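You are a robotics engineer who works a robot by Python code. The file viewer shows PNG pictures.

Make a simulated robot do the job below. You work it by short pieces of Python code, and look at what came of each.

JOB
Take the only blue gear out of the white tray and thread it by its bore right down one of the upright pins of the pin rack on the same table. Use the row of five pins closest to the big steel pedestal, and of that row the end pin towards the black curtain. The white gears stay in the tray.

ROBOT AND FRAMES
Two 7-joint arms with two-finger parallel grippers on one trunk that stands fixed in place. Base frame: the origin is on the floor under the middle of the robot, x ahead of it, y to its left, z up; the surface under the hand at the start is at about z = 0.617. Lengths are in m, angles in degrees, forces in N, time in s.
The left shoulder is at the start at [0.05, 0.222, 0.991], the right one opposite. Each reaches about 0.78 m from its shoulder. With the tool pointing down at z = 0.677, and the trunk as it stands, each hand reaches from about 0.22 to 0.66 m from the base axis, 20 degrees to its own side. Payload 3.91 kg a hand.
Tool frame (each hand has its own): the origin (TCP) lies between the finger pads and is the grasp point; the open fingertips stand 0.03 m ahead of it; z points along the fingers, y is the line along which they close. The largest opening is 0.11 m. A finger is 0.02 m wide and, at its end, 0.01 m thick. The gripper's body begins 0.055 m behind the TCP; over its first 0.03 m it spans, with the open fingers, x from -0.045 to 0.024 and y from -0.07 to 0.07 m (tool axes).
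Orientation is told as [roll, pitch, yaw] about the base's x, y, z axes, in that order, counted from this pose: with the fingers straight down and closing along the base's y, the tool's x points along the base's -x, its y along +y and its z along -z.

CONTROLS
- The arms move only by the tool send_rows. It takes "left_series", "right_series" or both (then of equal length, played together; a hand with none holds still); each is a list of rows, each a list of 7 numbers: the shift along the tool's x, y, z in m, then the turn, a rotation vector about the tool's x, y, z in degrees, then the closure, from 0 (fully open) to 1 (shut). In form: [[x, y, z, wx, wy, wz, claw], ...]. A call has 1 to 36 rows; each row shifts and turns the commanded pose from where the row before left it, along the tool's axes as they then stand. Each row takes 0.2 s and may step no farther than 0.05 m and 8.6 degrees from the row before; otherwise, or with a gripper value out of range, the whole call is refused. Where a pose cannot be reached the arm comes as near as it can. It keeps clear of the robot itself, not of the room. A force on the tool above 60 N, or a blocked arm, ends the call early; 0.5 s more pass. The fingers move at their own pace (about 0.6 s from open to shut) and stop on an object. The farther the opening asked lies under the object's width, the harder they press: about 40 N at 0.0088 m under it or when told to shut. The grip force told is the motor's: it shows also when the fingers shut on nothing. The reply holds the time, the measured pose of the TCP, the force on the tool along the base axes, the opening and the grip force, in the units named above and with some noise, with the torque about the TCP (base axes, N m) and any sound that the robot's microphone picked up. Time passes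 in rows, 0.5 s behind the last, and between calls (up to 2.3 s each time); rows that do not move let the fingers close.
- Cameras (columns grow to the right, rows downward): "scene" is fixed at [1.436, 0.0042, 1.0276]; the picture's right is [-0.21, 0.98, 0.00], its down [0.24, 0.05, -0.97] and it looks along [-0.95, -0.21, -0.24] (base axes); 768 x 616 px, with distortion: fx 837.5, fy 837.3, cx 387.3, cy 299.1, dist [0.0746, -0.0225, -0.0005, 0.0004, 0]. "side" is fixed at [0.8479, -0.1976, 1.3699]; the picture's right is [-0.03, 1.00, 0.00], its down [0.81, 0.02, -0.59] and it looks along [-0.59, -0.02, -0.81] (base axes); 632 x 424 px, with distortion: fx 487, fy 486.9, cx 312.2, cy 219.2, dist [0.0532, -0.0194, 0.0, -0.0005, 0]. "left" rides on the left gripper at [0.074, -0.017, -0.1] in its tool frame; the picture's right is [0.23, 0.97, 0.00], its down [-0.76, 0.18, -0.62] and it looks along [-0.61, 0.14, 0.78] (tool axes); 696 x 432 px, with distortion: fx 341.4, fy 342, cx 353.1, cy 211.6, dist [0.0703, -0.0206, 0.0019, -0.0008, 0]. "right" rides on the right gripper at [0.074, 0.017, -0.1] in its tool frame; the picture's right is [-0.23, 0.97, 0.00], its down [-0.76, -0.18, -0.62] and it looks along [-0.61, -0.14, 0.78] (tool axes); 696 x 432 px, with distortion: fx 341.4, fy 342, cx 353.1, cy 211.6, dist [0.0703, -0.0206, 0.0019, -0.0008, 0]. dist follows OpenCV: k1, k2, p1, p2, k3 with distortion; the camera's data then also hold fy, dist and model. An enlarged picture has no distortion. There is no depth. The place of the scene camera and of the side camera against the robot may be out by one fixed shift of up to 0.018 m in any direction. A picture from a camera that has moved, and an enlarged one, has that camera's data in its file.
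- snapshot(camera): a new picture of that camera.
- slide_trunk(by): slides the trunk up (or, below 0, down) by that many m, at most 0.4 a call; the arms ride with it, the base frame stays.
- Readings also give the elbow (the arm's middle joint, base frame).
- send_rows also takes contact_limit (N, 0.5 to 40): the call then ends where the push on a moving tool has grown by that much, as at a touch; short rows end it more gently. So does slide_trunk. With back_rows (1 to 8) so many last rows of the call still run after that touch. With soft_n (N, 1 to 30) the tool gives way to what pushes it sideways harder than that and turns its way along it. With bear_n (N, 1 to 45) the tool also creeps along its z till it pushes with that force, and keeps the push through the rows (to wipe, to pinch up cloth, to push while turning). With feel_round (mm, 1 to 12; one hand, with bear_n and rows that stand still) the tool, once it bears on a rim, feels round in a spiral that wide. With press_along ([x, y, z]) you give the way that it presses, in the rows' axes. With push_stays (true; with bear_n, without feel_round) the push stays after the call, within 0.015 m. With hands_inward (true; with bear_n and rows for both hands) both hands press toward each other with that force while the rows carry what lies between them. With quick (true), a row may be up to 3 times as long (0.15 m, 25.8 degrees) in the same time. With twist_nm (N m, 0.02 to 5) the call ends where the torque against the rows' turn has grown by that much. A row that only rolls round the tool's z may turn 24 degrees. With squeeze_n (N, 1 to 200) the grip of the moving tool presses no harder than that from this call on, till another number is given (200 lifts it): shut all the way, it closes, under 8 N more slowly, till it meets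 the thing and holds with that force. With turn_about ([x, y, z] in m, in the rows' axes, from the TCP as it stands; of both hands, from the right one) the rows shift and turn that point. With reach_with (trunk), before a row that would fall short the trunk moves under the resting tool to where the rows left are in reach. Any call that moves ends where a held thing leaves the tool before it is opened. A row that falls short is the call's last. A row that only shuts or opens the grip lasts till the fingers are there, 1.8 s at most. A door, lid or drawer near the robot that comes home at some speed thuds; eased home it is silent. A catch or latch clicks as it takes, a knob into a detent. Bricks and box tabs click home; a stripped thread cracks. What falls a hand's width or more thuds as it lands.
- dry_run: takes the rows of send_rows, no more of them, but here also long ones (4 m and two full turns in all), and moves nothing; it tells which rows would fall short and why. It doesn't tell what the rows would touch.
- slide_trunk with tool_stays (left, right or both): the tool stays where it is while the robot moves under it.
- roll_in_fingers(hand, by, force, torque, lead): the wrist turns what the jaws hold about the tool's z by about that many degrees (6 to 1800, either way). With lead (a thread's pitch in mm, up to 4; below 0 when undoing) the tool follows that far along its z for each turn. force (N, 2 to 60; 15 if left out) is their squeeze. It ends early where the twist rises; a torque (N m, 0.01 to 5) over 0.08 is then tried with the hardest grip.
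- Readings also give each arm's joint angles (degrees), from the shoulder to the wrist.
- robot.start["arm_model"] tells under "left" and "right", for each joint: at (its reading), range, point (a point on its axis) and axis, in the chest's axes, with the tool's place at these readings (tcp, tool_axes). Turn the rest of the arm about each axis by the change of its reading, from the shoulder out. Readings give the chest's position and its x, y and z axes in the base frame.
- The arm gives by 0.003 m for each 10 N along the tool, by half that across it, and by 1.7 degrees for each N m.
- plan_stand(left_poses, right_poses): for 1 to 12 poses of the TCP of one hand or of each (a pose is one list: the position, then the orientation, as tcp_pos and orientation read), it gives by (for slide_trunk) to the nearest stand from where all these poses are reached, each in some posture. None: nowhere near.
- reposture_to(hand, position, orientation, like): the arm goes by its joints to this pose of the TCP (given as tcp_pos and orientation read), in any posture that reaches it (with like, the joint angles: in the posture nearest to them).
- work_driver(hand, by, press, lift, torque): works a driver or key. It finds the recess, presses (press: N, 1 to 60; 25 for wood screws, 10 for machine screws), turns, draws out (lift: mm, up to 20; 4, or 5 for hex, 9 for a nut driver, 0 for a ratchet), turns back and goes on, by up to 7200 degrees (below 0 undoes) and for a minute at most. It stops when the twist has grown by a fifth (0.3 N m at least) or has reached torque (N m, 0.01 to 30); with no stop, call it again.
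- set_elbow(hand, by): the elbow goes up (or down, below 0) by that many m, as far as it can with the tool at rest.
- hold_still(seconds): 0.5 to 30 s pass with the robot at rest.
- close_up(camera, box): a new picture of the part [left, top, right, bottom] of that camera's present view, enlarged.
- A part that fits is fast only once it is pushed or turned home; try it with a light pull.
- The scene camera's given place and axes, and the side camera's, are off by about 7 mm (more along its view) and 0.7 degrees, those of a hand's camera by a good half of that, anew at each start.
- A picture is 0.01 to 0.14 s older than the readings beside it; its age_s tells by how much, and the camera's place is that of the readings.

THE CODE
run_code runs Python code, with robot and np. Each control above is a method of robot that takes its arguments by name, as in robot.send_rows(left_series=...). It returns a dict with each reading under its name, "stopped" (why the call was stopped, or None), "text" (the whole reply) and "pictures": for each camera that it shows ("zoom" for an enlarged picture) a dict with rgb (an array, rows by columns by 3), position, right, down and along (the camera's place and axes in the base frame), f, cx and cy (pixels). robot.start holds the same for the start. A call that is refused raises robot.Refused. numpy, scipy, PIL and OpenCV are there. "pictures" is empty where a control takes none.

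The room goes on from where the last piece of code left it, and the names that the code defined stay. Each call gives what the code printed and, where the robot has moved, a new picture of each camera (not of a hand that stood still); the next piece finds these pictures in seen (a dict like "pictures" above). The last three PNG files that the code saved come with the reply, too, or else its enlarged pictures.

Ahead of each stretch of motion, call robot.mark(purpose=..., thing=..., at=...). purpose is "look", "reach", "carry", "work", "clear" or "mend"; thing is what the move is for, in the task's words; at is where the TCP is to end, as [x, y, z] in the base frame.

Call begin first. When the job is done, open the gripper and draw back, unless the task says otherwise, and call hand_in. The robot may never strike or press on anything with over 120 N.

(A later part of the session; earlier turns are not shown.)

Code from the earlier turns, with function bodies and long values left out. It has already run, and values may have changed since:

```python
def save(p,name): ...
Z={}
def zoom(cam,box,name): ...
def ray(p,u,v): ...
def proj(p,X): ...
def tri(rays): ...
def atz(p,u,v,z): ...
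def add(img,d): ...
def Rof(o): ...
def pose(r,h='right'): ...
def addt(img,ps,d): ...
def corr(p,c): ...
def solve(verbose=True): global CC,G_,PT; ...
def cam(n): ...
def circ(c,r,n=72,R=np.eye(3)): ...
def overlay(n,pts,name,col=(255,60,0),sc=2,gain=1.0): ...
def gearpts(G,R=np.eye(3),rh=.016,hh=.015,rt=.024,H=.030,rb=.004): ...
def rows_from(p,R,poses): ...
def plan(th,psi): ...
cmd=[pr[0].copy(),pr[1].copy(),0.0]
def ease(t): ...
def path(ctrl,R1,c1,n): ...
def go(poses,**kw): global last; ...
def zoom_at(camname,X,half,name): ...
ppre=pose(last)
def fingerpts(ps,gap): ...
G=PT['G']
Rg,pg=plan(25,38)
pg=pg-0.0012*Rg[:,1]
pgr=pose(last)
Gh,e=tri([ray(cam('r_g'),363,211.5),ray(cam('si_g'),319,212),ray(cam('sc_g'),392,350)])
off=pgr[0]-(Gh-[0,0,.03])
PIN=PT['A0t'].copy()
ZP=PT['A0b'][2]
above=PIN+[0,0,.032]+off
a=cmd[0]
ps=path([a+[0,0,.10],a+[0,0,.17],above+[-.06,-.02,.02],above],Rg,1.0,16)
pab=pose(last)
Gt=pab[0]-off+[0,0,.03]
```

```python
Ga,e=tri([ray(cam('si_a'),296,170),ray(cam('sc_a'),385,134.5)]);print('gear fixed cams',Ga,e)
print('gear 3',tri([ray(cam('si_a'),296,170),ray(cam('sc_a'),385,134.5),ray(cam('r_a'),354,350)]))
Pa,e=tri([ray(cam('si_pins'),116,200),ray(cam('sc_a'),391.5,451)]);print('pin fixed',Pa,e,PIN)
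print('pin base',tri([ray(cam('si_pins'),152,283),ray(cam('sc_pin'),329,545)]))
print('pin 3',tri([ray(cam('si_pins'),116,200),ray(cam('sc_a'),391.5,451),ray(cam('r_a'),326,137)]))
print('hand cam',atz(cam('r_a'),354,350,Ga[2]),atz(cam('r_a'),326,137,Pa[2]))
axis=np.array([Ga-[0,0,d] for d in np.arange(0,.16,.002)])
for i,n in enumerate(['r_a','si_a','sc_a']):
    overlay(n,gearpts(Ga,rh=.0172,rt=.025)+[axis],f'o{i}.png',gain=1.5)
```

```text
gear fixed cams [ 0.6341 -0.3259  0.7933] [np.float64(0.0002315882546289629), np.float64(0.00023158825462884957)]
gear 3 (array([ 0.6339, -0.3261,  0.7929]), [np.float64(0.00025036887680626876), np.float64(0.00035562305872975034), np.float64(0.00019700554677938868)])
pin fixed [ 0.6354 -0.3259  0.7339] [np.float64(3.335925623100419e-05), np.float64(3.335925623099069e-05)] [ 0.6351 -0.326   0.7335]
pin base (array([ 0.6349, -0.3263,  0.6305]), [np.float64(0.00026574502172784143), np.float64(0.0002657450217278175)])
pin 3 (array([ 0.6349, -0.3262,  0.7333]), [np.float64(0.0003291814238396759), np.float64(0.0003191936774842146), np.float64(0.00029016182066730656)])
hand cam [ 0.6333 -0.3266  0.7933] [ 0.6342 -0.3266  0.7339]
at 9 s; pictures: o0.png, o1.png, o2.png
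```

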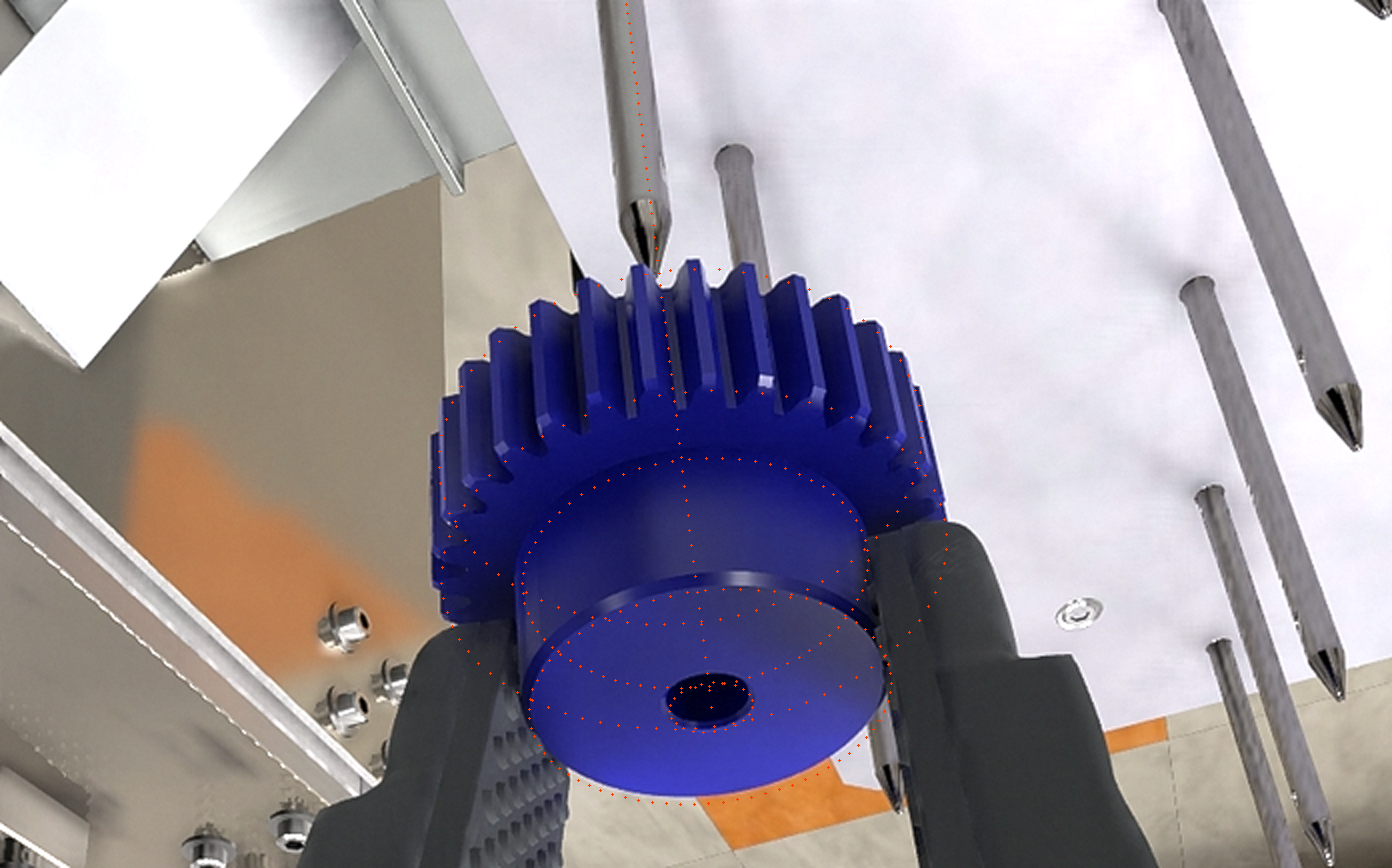

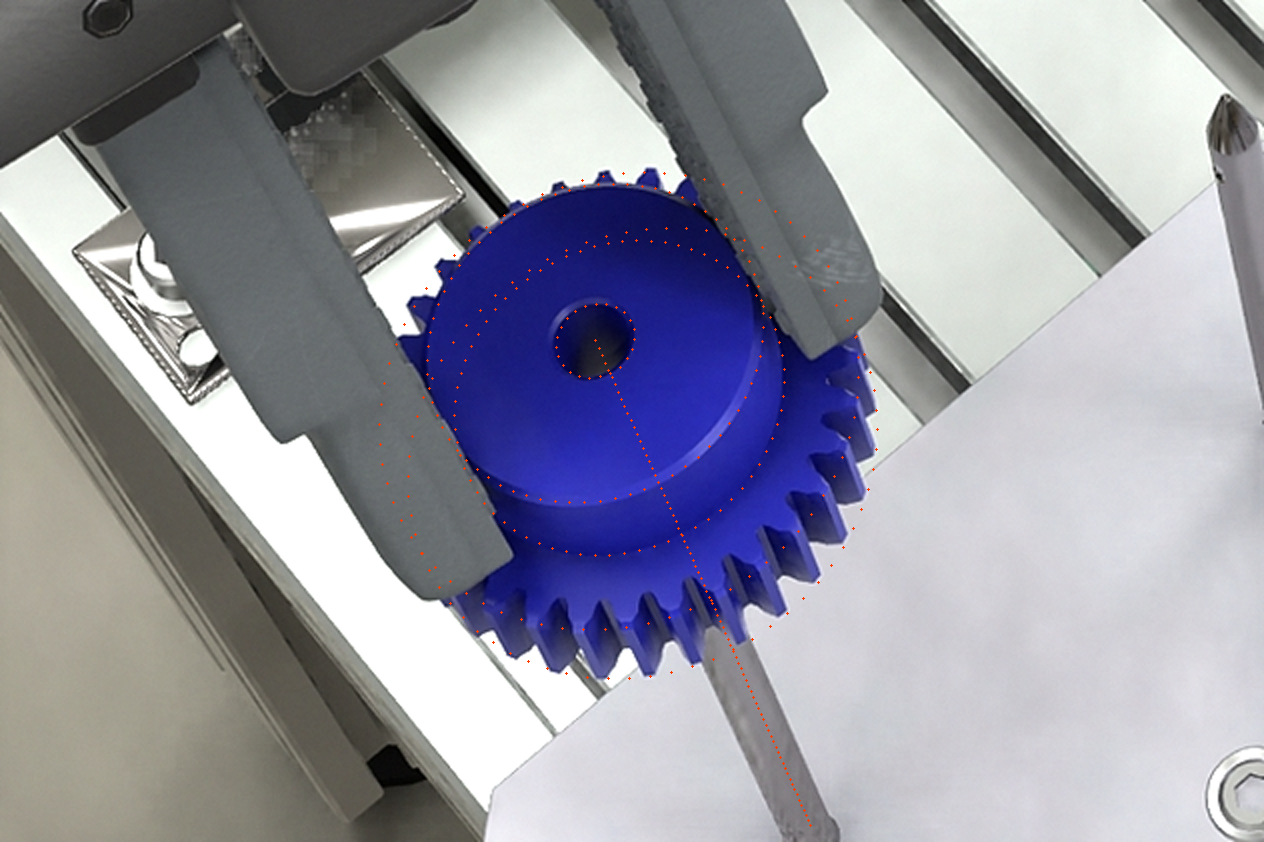

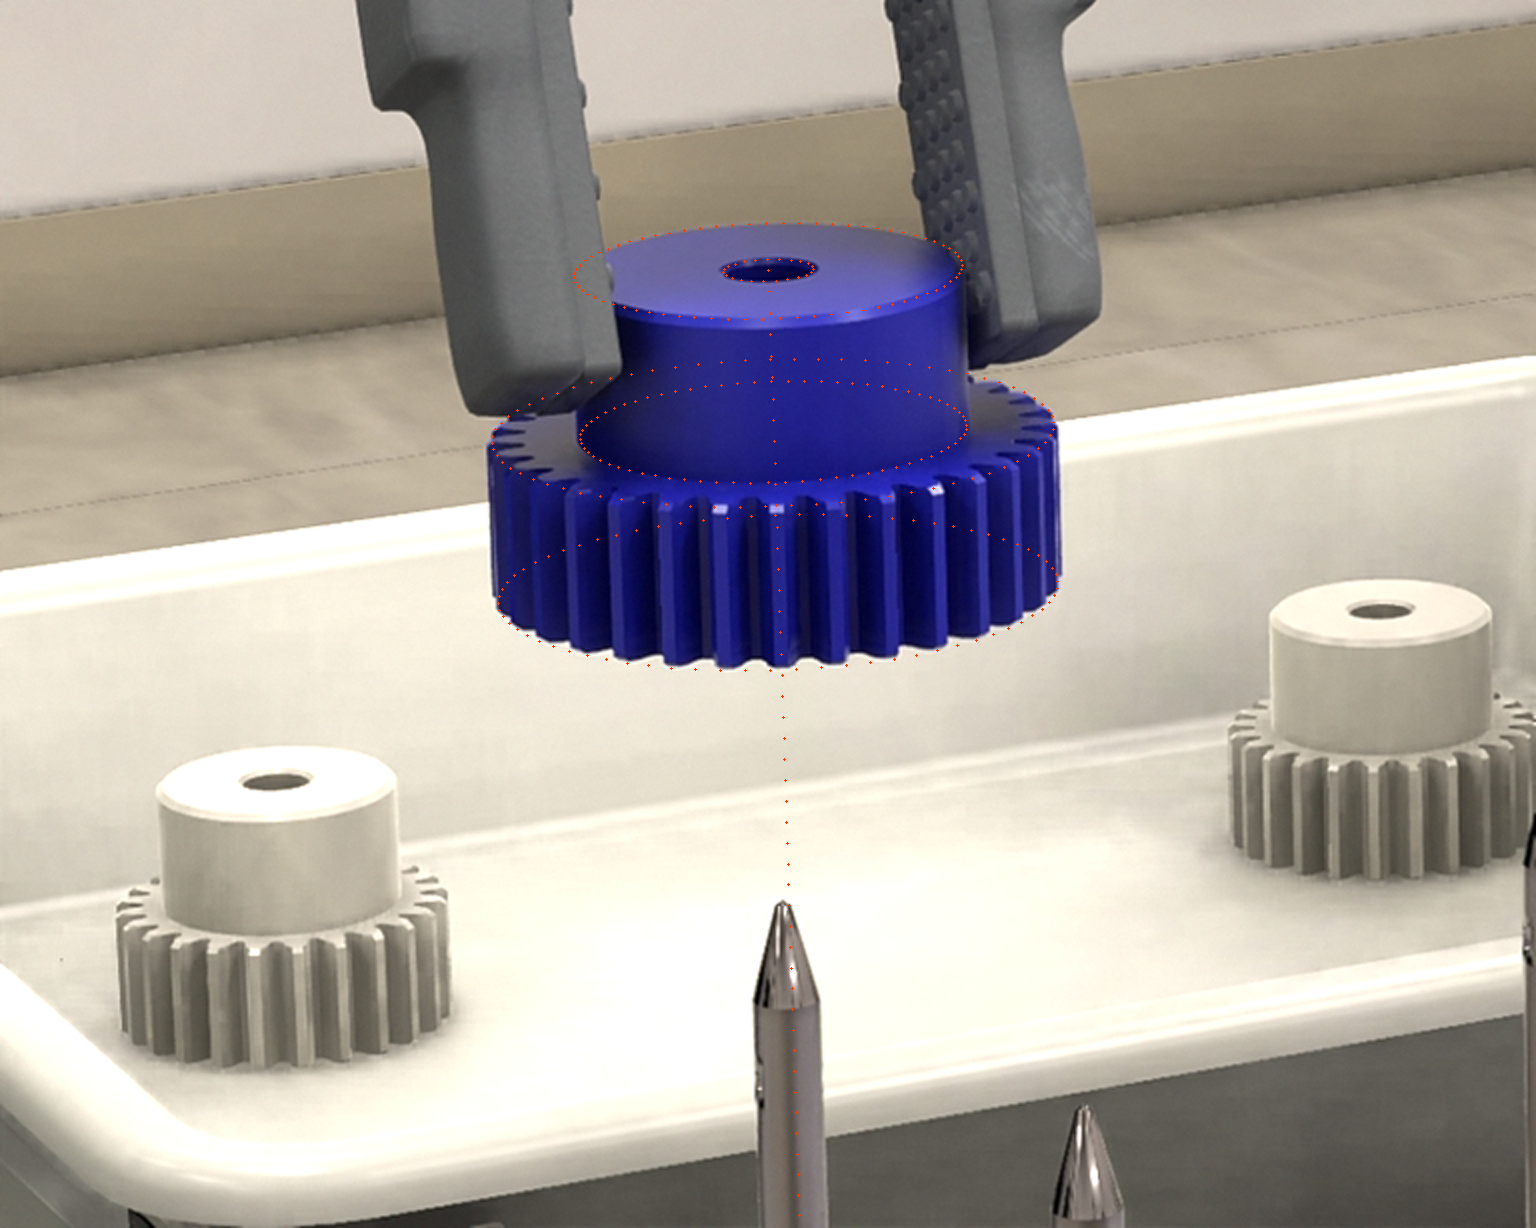

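```python
zb=Ga[2]-.03
tgt=np.array([0.6296,-0.3329,cmd[0][2]-(zb-0.7336)-0.005])
zend=cmd[0][2]-(zb-ZP)
robot.mark(purpose='carry',thing='blue gear',at=[0.6293,-0.333,float(zend)])
a=cmd[0].copy()
go([(np.r_[a[:2]+(tgt-a)[:2]*min(1,i/3),a[2]+(tgt-a)[2]*i/7],Rg,1.0) for i in range(1,8)],contact_limit=5)
pb=pose(last);Gt=pb[0]-pab[0]+Ga
zoom('right',[215,0,485,200],'r_b');zoom_at('side',Gt-[0,0,.02],53,'si_b');zoom_at('scene',Gt-[0,0,.025],64,'sc_b')
for n in['r_b','si_b','sc_b']: print(n,proj(cam(n),Gt),proj(cam(n),np.r_[PIN[:2],Gt[2]]))
```

```text
time: 10.5
right_tcp_pos: [0.6278, -0.3313, 0.7777]
right_orientation: [-0.1, -25.2, 38.3]
right_wrist_force: [0.6, 0.1, -1.1]
right_wrist_torque: [-0.03, -0.02, -0.01]
right_finger_gap: 0.0332
right_gripper_force: 31.6
right_joint angles: [62.0, 33.2, -31.6, 53.8, 59.6, -84.9, -35.1]
right_elbow: [0.2833, -0.3774, 0.8841]
right joints allow a turn about the tool's z of: [240.0, -140.0]
trunk travel left (down, up): [-0.233, 0.25]
chest position: [-0.0, -0.0001, 0.9909]
chest axes: [[1.0, 0.0, -0.0001], [0.0, 1.0, 0.0], [0.0001, 0.0, 1.0]]
cmd [ 0.6296 -0.3329  0.778 ] stopped None
r_b {'position': array([ 0.5327, -0.3873,  0.8364]), 'right': array([-0.4417,  0.8924,  0.0927]), 'down': array([0.441 , 0.126 , 0.8886]), 'along': array([ 0.7813,  0.4333, -0.4492]), 'f': 757.8, 'cx': 354.3, 'cy': 459.7, 'age_s': 0.024, 'rgb': (434, 696, 3)}
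si_b {'position': array([ 0.8479, -0.1976,  1.3699]), 'right': array([-0.0266,  0.9996,  0.    ]), 'down': array([ 0.8098,  0.0216, -0.5863]), 'along': array([-0.5861, -0.0156, -0.8101]), 'f': 2907.4, 'cx': 880.3, 'cy': -597.9, 'age_s': 0.046, 'rgb': (421, 632, 3)}
sc_b {'position': array([1.436 , 0.0042, 1.0276]), 'right': array([-0.213 ,  0.9771,  0.    ]), 'down': array([ 0.2381,  0.0519, -0.9698]), 'along': array([-0.9476, -0.2065, -0.2437]), 'f': 5002.2, 'cx': 1213.3, 'cy': -11.5, 'age_s': 0.034, 'rgb': (614, 768, 3)}
r_b [[371.47   354.4499]] [[361.0387 356.387 ]]
si_b [[302.2407 182.0127]] [[293.9458 187.2028]]
sc_b [[380.8192 179.7884]] [[369.9293 180.9746]]
at 11 s; pictures: scene, right, side, r_b.png, si_b.png, sc_b.png
```

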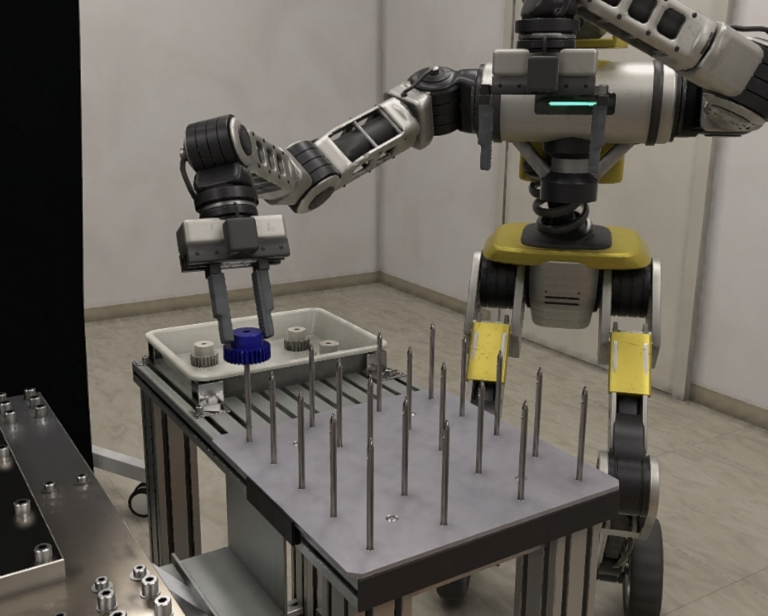

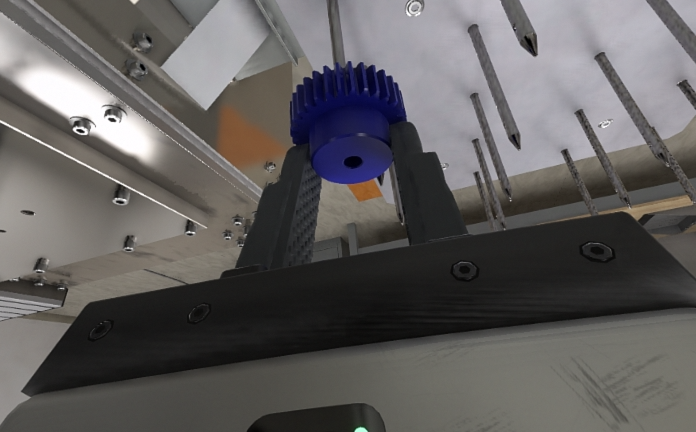

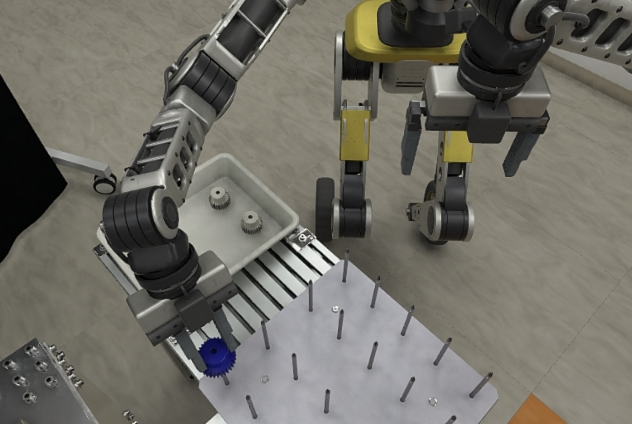

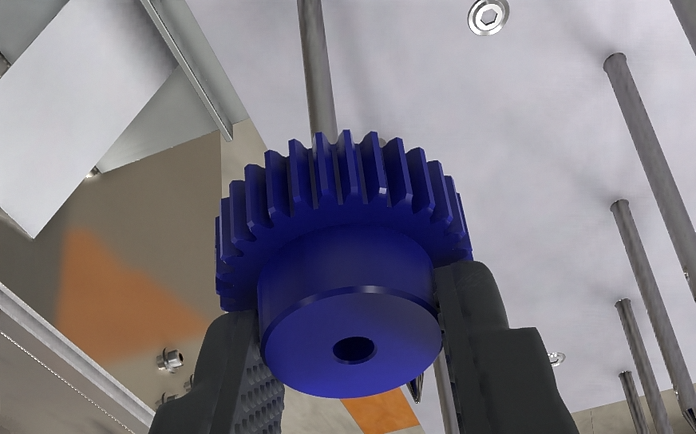

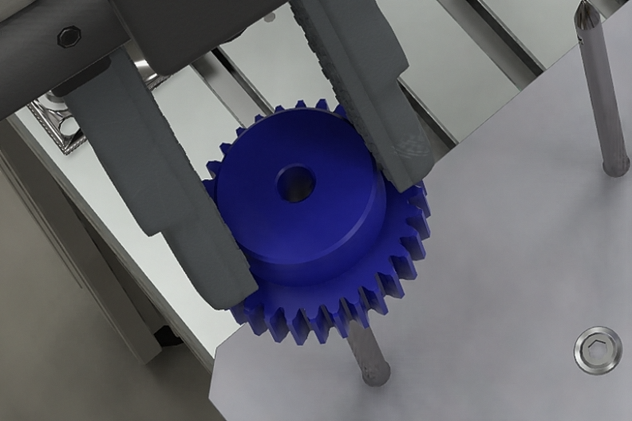

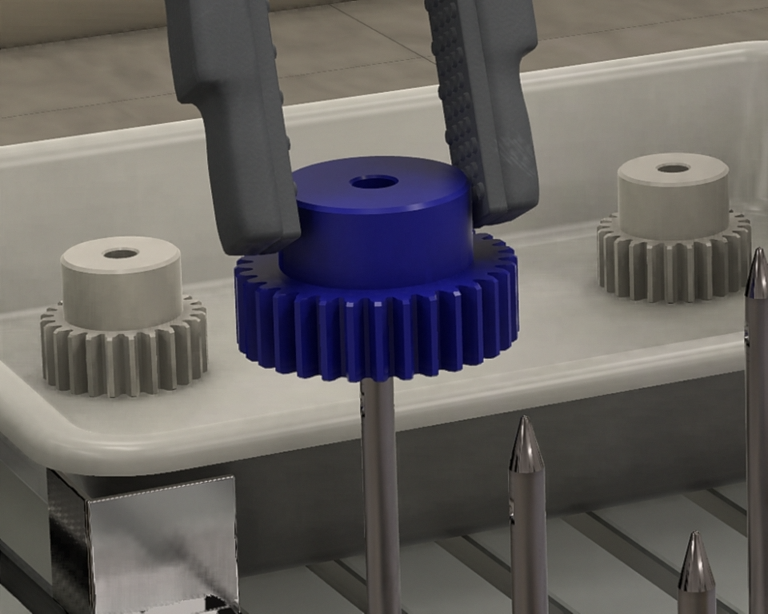

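```python
Gb,e=tri([ray(cam('si_b'),295.5,183.5),ray(cam('sc_b'),374,182)]);print(Gb,e)
a=cmd[0].copy()
d=np.r_[np.array([0.6351,-0.3261])-Gb[:2],-(Gb[2]-.03-ZP)];print(d)
assert np.abs(d[:2]).max()<.0015
dz=list(np.linspace(0,-.009,4)[1:])+list(np.linspace(-.009,d[2]+.004,18)[1:])+[d[2]+.002,d[2]+.0005,d[2]-.001]
robot.mark(purpose='carry',thing='blue gear',at=[float(x) for x in a+d])
go([(np.r_[a[:2]+d[:2]*min(1,(i+1)/2),a[2]+z],Rg,1.0) for i,z in enumerate(dz)],contact_limit=6)
pc=pose(last);Gt=np.r_[PIN[:2],ZP+.03]
zoom('right',[195,30,515,270],'r_c');zoom_at('side',Gt,53,'si_c');zoom_at('scene',Gt+[0,0,.03],100,'sc_c')
for n in['r_c','si_c','sc_c']: print(n,proj(cam(n),Gt))
```

```text
[ 0.634  -0.3257  0.7586] [np.float64(0.00011768907957802014), np.float64(0.00011768907957780414)]
[ 0.0011 -0.0004 -0.0975]
time: 15.5
right_tcp_pos: [0.6298, -0.3337, 0.6803]
right_orientation: [-0.1, -25.2, 38.3]
right_wrist_force: [-0.5, 0.4, -0.3]
right_wrist_torque: [-0.01, -0.01, -0.02]
right_finger_gap: 0.0335
right_gripper_force: 31.9
right_joint angles: [55.8, 29.4, -31.6, 44.0, 58.6, -73.0, -42.5]
right_elbow: [0.2773, -0.3607, 0.855]
right joints allow a turn about the tool's z of: [230.0, -130.0]
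trunk travel left (down, up): [-0.233, 0.25]
chest position: [-0.0001, -0.0001, 0.9909]
chest axes: [[1.0, 0.0, 0.0], [0.0, 1.0, 0.0], [0.0, 0.0, 1.0]]
cmd [ 0.6307 -0.3333  0.6795] stopped None
r_c {'position': array([ 0.5322, -0.3877,  0.7391]), 'right': array([-0.4402,  0.8931,  0.0935]), 'down': array([0.4414, 0.1245, 0.8887]), 'along': array([ 0.782 ,  0.4324, -0.4489]), 'f': 626.2, 'cx': 344.2, 'cy': 327.5, 'age_s': 0.026, 'rgb': (434, 696, 3)}
si_c {'position': array([ 0.8479, -0.1976,  1.3699]), 'right': array([-0.0266,  0.9996,  0.    ]), 'down': array([ 0.8098,  0.0216, -0.5863]), 'along': array([-0.5861, -0.0156, -0.8101]), 'f': 2873.8, 'cx': 832.3, 'cy': -707.7, 'age_s': 0.048, 'rgb': (421, 632, 3)}
sc_c {'position': array([1.436 , 0.0042, 1.0276]), 'right': array([-0.213 ,  0.9771,  0.    ]), 'down': array([ 0.2381,  0.0519, -0.9698]), 'along': array([-0.9476, -0.2065, -0.2437]), 'f': 3224.4, 'cx': 921.4, 'cy': -42.0, 'age_s': 0.036, 'rgb': (614, 768, 3)}
r_c [[350.604  240.8051]]
si_c [[317.8229 214.4   ]]
sc_c [[388.3412 407.2881]]
at 16 s; pictures: scene, right, side, r_c.png, si_c.png, sc_c.png
```

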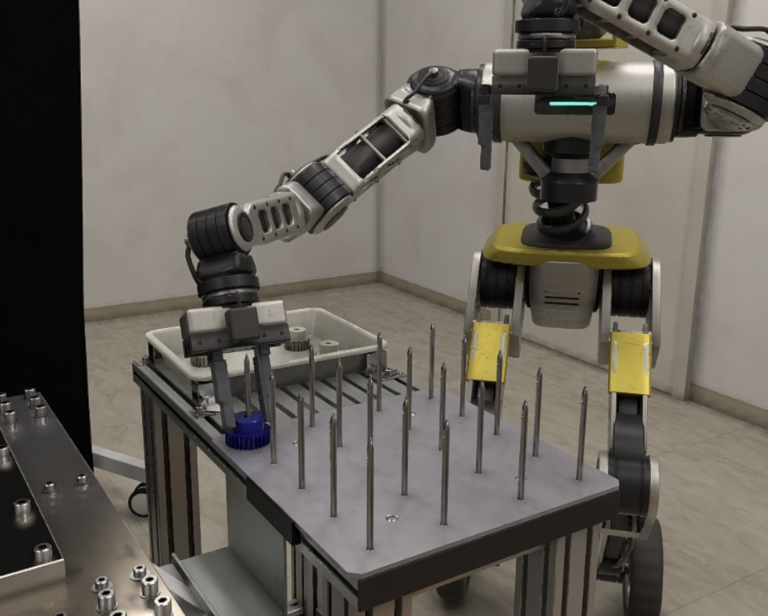

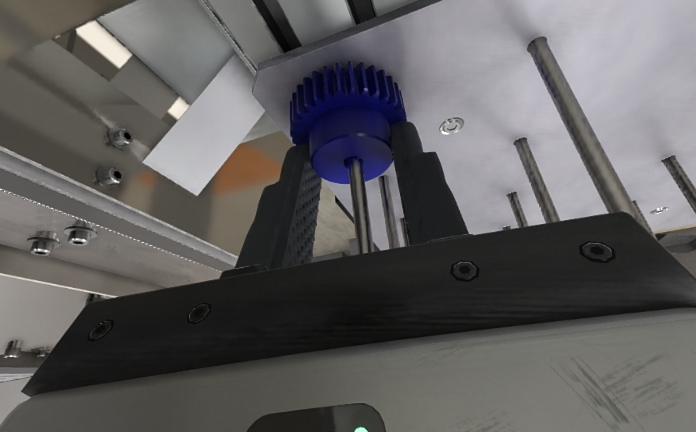

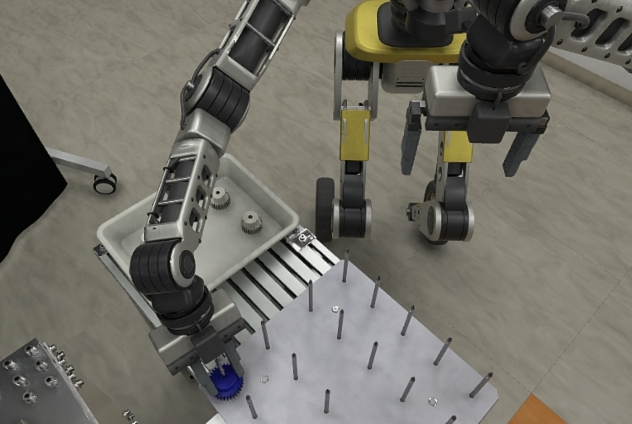

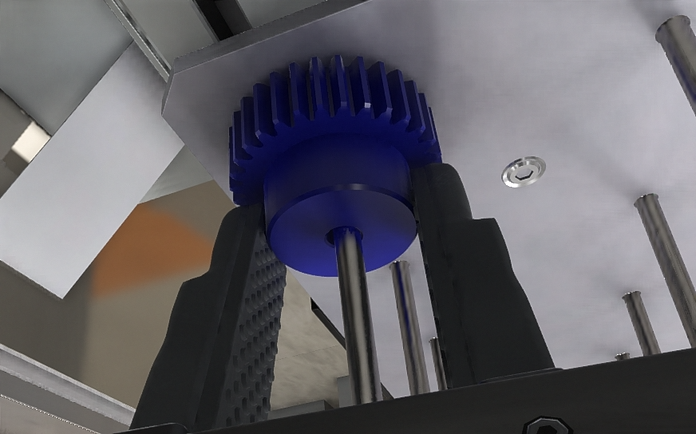

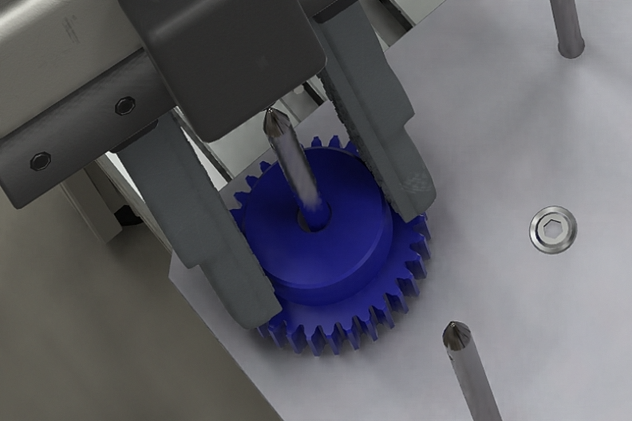

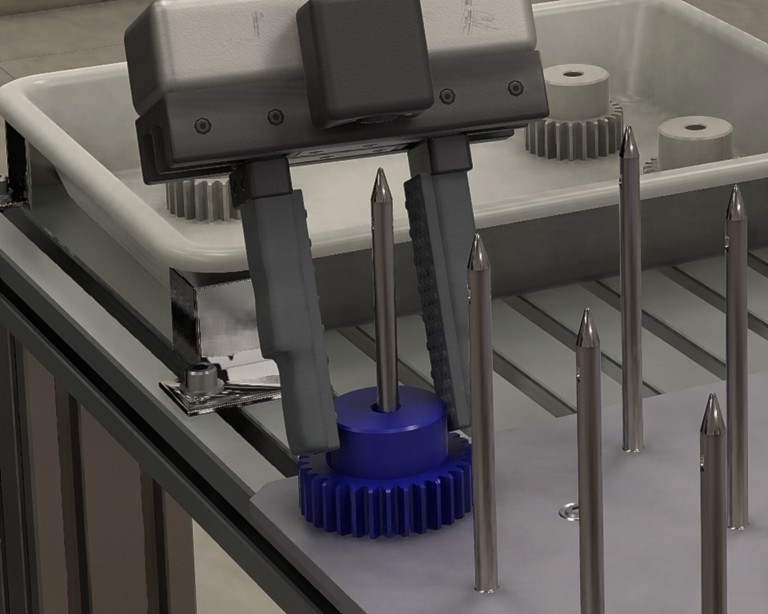

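```python
a=cmd[0].copy()
end=a-0.17*Rg[:,2]+np.array([-.02,-.005,0])
robot.mark(purpose='clear',thing='blue gear',at=[float(x) for x in end])
ps=[(a,Rg,0.5)]
cmd[2]=0.5
pp=path([a-0.10*Rg[:,2],end],Rg,0.5,10)
pp=[(q,Q,float(0.5+0.5*np.clip((q[2]-a[2]-.06)/.085,0,1))) for q,Q,c in pp]
go(ps+pp)
Gt=np.r_[PIN[:2],ZP+.03]
zoom_at('side',Gt,53,'si_d');zoom_at('scene',Gt+[0,0,.02],75,'sc_d');zoom('side',[130,175,275,270],'si_tray2')
for i,n in enumerate(['si_d','sc_d']):
    overlay(n,gearpts(Gt,rh=.0172,rt=.025),f'o{i}.png',gain=1.3)
```

```text
time: 18.4
right_tcp_pos: [0.552, -0.3831, 0.8345]
right_orientation: [0.1, -25.0, 38.2]
right_wrist_force: [1.0, 0.2, 0.5]
right_wrist_torque: [0.0, 0.03, 0.0]
right_finger_gap: 0.0
right_gripper_force: 5.9
right_joint angles: [54.8, 48.4, -24.6, 75.4, 68.5, -95.2, -29.3]
right_elbow: [0.2266, -0.4406, 0.888]
right joints allow a turn about the tool's z of: [220.0, -140.0]
trunk travel left (down, up): [-0.233, 0.25]
chest position: [-0.0001, -0.0001, 0.9906]
chest axes: [[1.0, 0.0, 0.0], [0.0, 1.0, 0.0], [0.0, 0.0, 1.0]]
cmd [ 0.5541 -0.3825  0.8336] stopped None
si_d {'position': array([ 0.8479, -0.1976,  1.3699]), 'right': array([-0.0266,  0.9996,  0.    ]), 'down': array([ 0.8098,  0.0216, -0.5863]), 'along': array([-0.5861, -0.0156, -0.8101]), 'f': 2873.8, 'cx': 832.3, 'cy': -707.7, 'age_s': 0.049, 'rgb': (421, 632, 3)}
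sc_d {'position': array([1.436 , 0.0042, 1.0276]), 'right': array([-0.213 ,  0.9771,  0.    ]), 'down': array([ 0.2381,  0.0519, -0.9698]), 'along': array([-0.9476, -0.2065, -0.2437]), 'f': 4298.5, 'cx': 1101.0, 'cy': -204.3, 'age_s': 0.036, 'rgb': (614, 768, 3)}
si_tray2 {'position': array([ 0.8479, -0.1976,  1.3699]), 'right': array([-0.0266,  0.9996,  0.    ]), 'down': array([ 0.8098,  0.0216, -0.5863]), 'along': array([-0.5861, -0.0156, -0.8101]), 'f': 2141.8, 'cx': 795.2, 'cy': 196.0, 'age_s': 0.049, 'rgb': (421, 632, 3)}
at 18 s; pictures: scene, right, side, si_tray2.png, o0.png, o1.png
```

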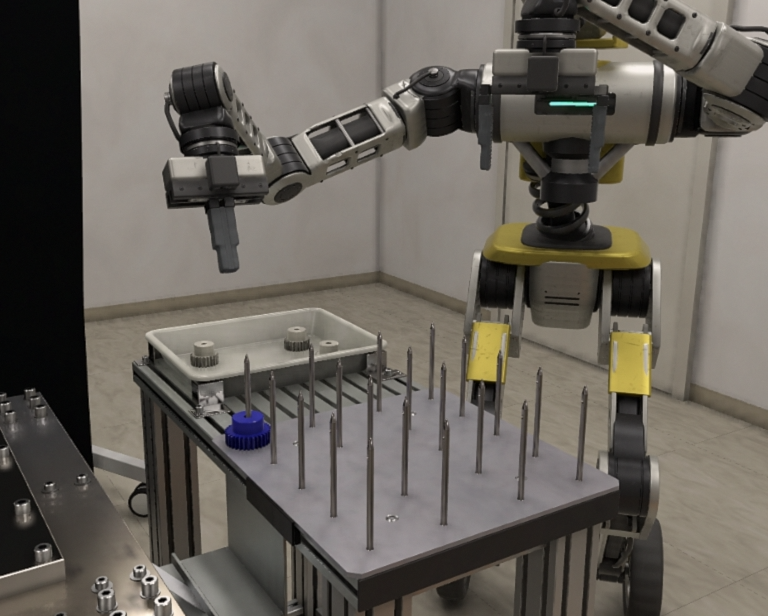

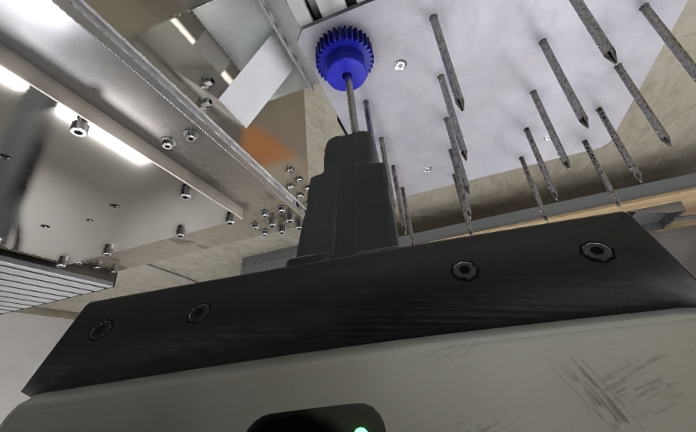

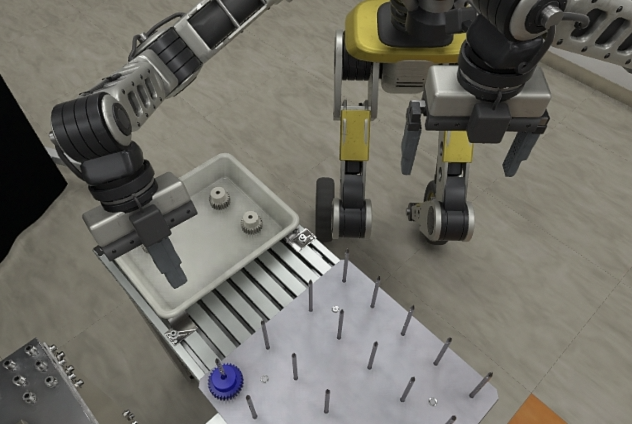

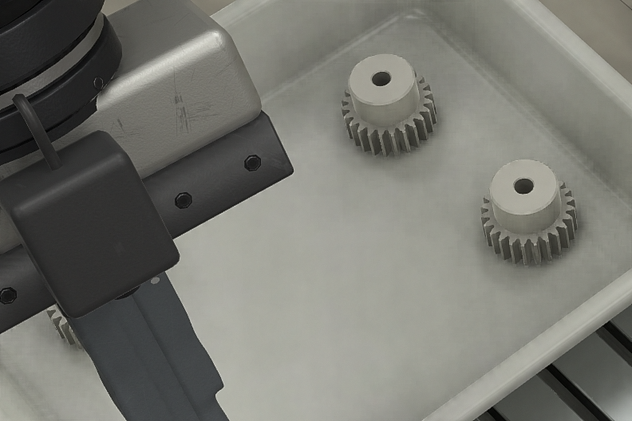

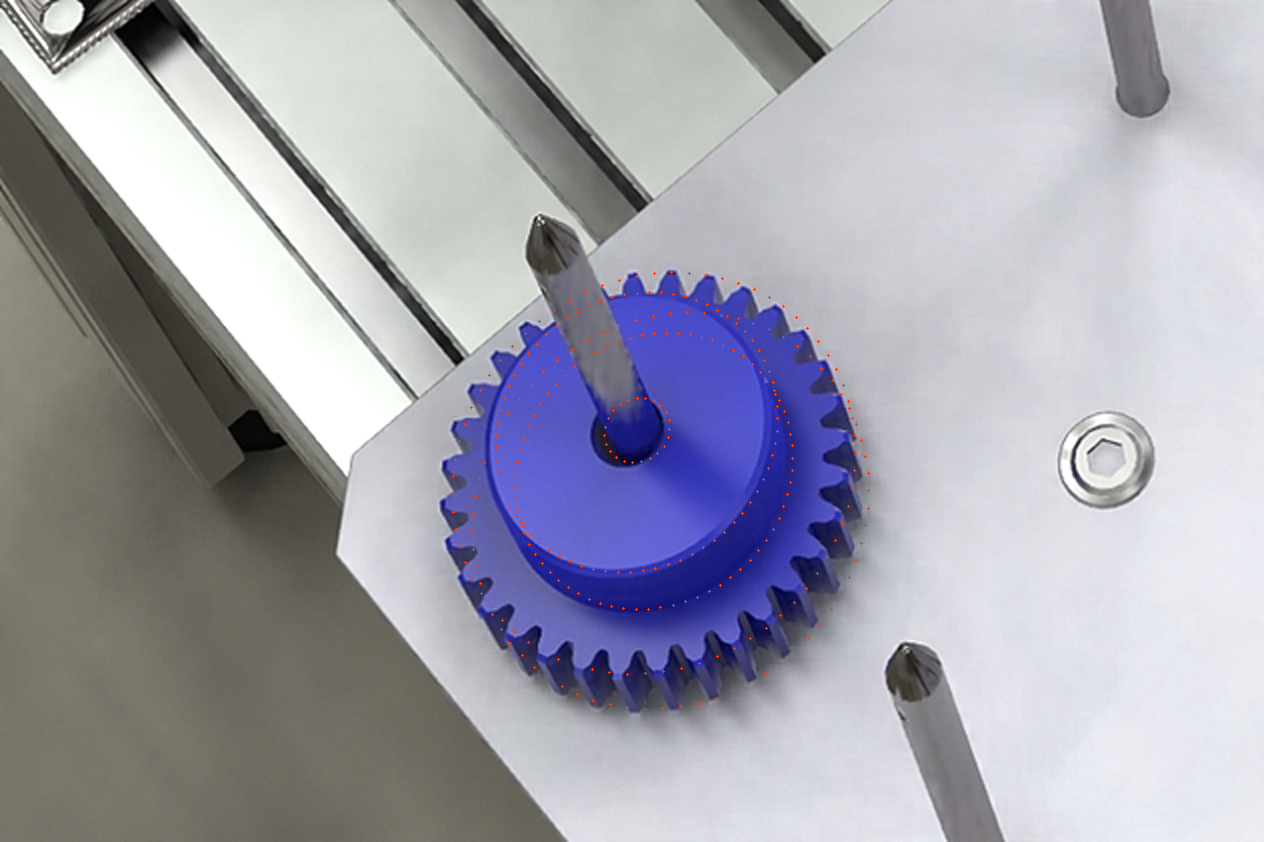

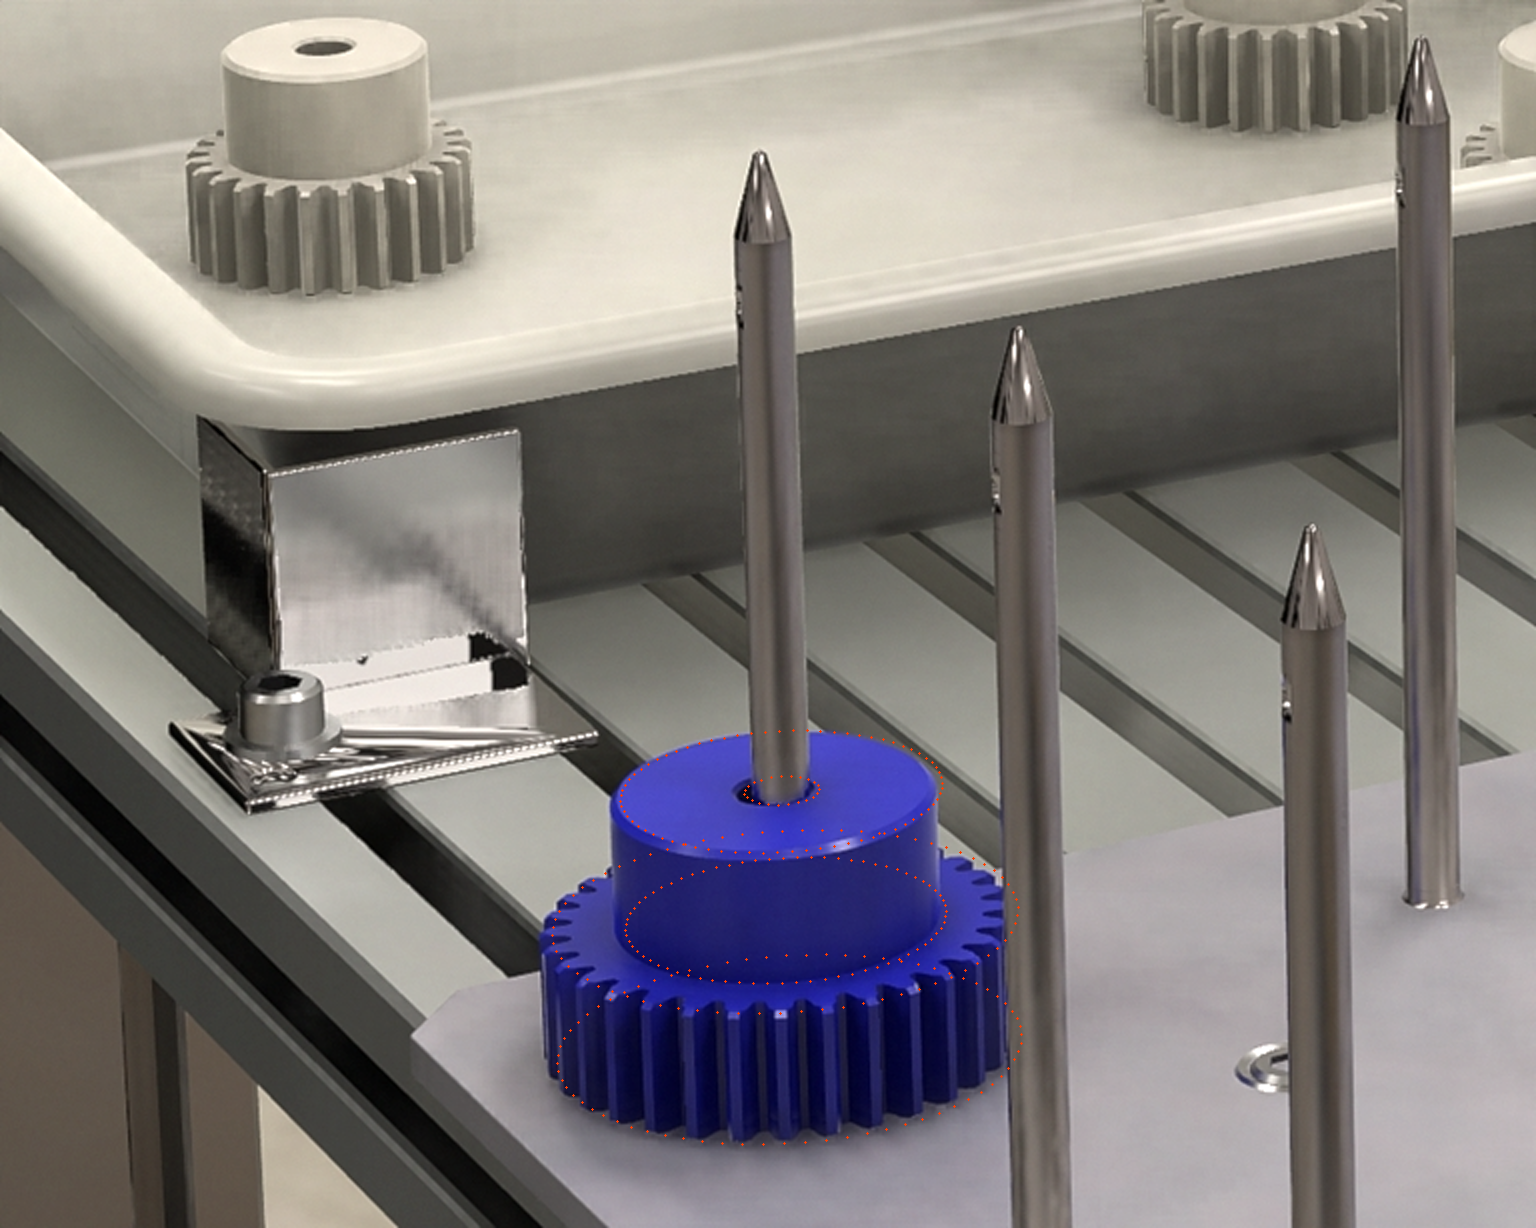

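```python
robot.mark(purpose='clear',thing='blue gear',at=[float(x) for x in cmd[0]])
go([(cmd[0].copy(),Rg,0.0)])
```

```text
time: 19.4
right_tcp_pos: [0.5526, -0.3827, 0.8337]
right_orientation: [0.0, -24.9, 38.1]
right_wrist_force: [-0.1, -0.5, 0.4]
right_mean force: [0.11, -0.07, -0.07]
right_wrist_torque: [-0.02, 0.05, -0.01]
right_finger_gap: 0.1097
right_gripper_force: 0.0
right_joint angles: [54.6, 48.4, -24.7, 75.7, 68.4, -95.1, -29.1]
right_elbow: [0.2273, -0.4398, 0.889]
right joints allow a turn about the tool's z of: [220.0, -140.0]
trunk travel left (down, up): [-0.233, 0.25]
chest position: [-0.0001, -0.0001, 0.9906]
chest axes: [[1.0, 0.0, 0.0], [0.0, 1.0, 0.0], [0.0, 0.0, 1.0]]
cmd [ 0.5541 -0.3825  0.8336] stopped None
at 19 s; pictures: scene, right, side
```

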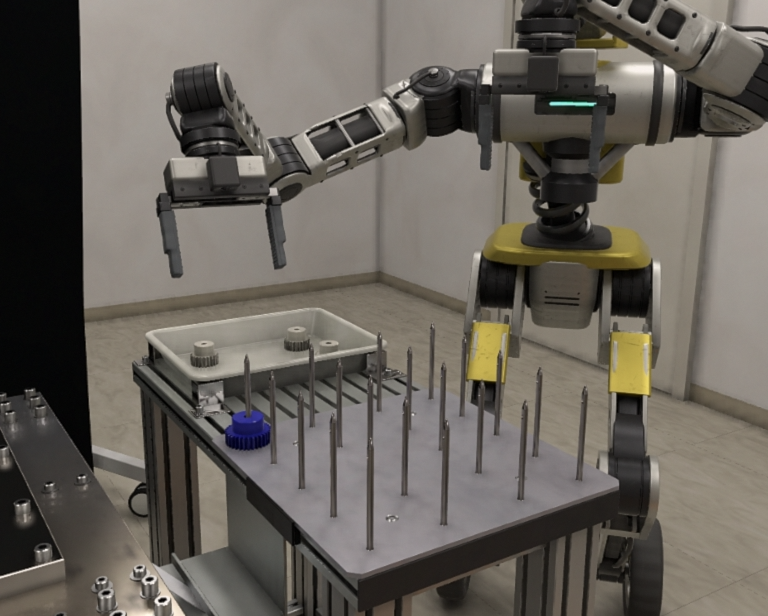

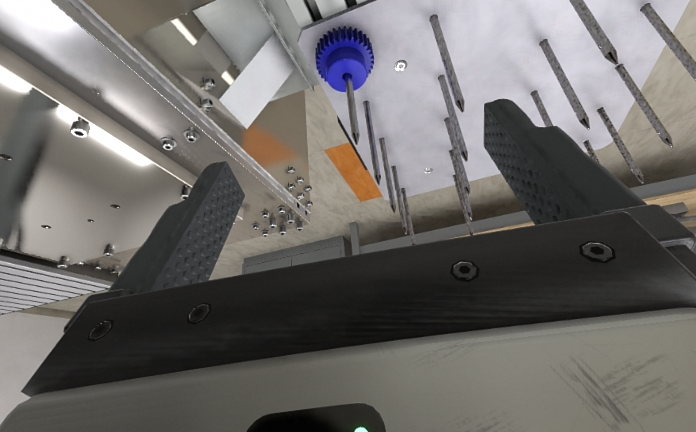

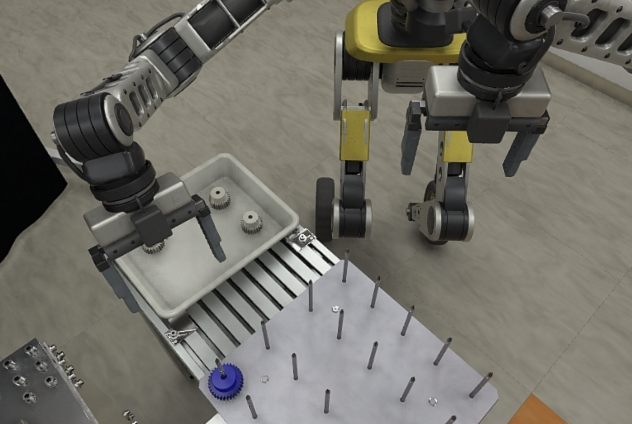

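Request:
hand_in()

```text
Handed in.
```

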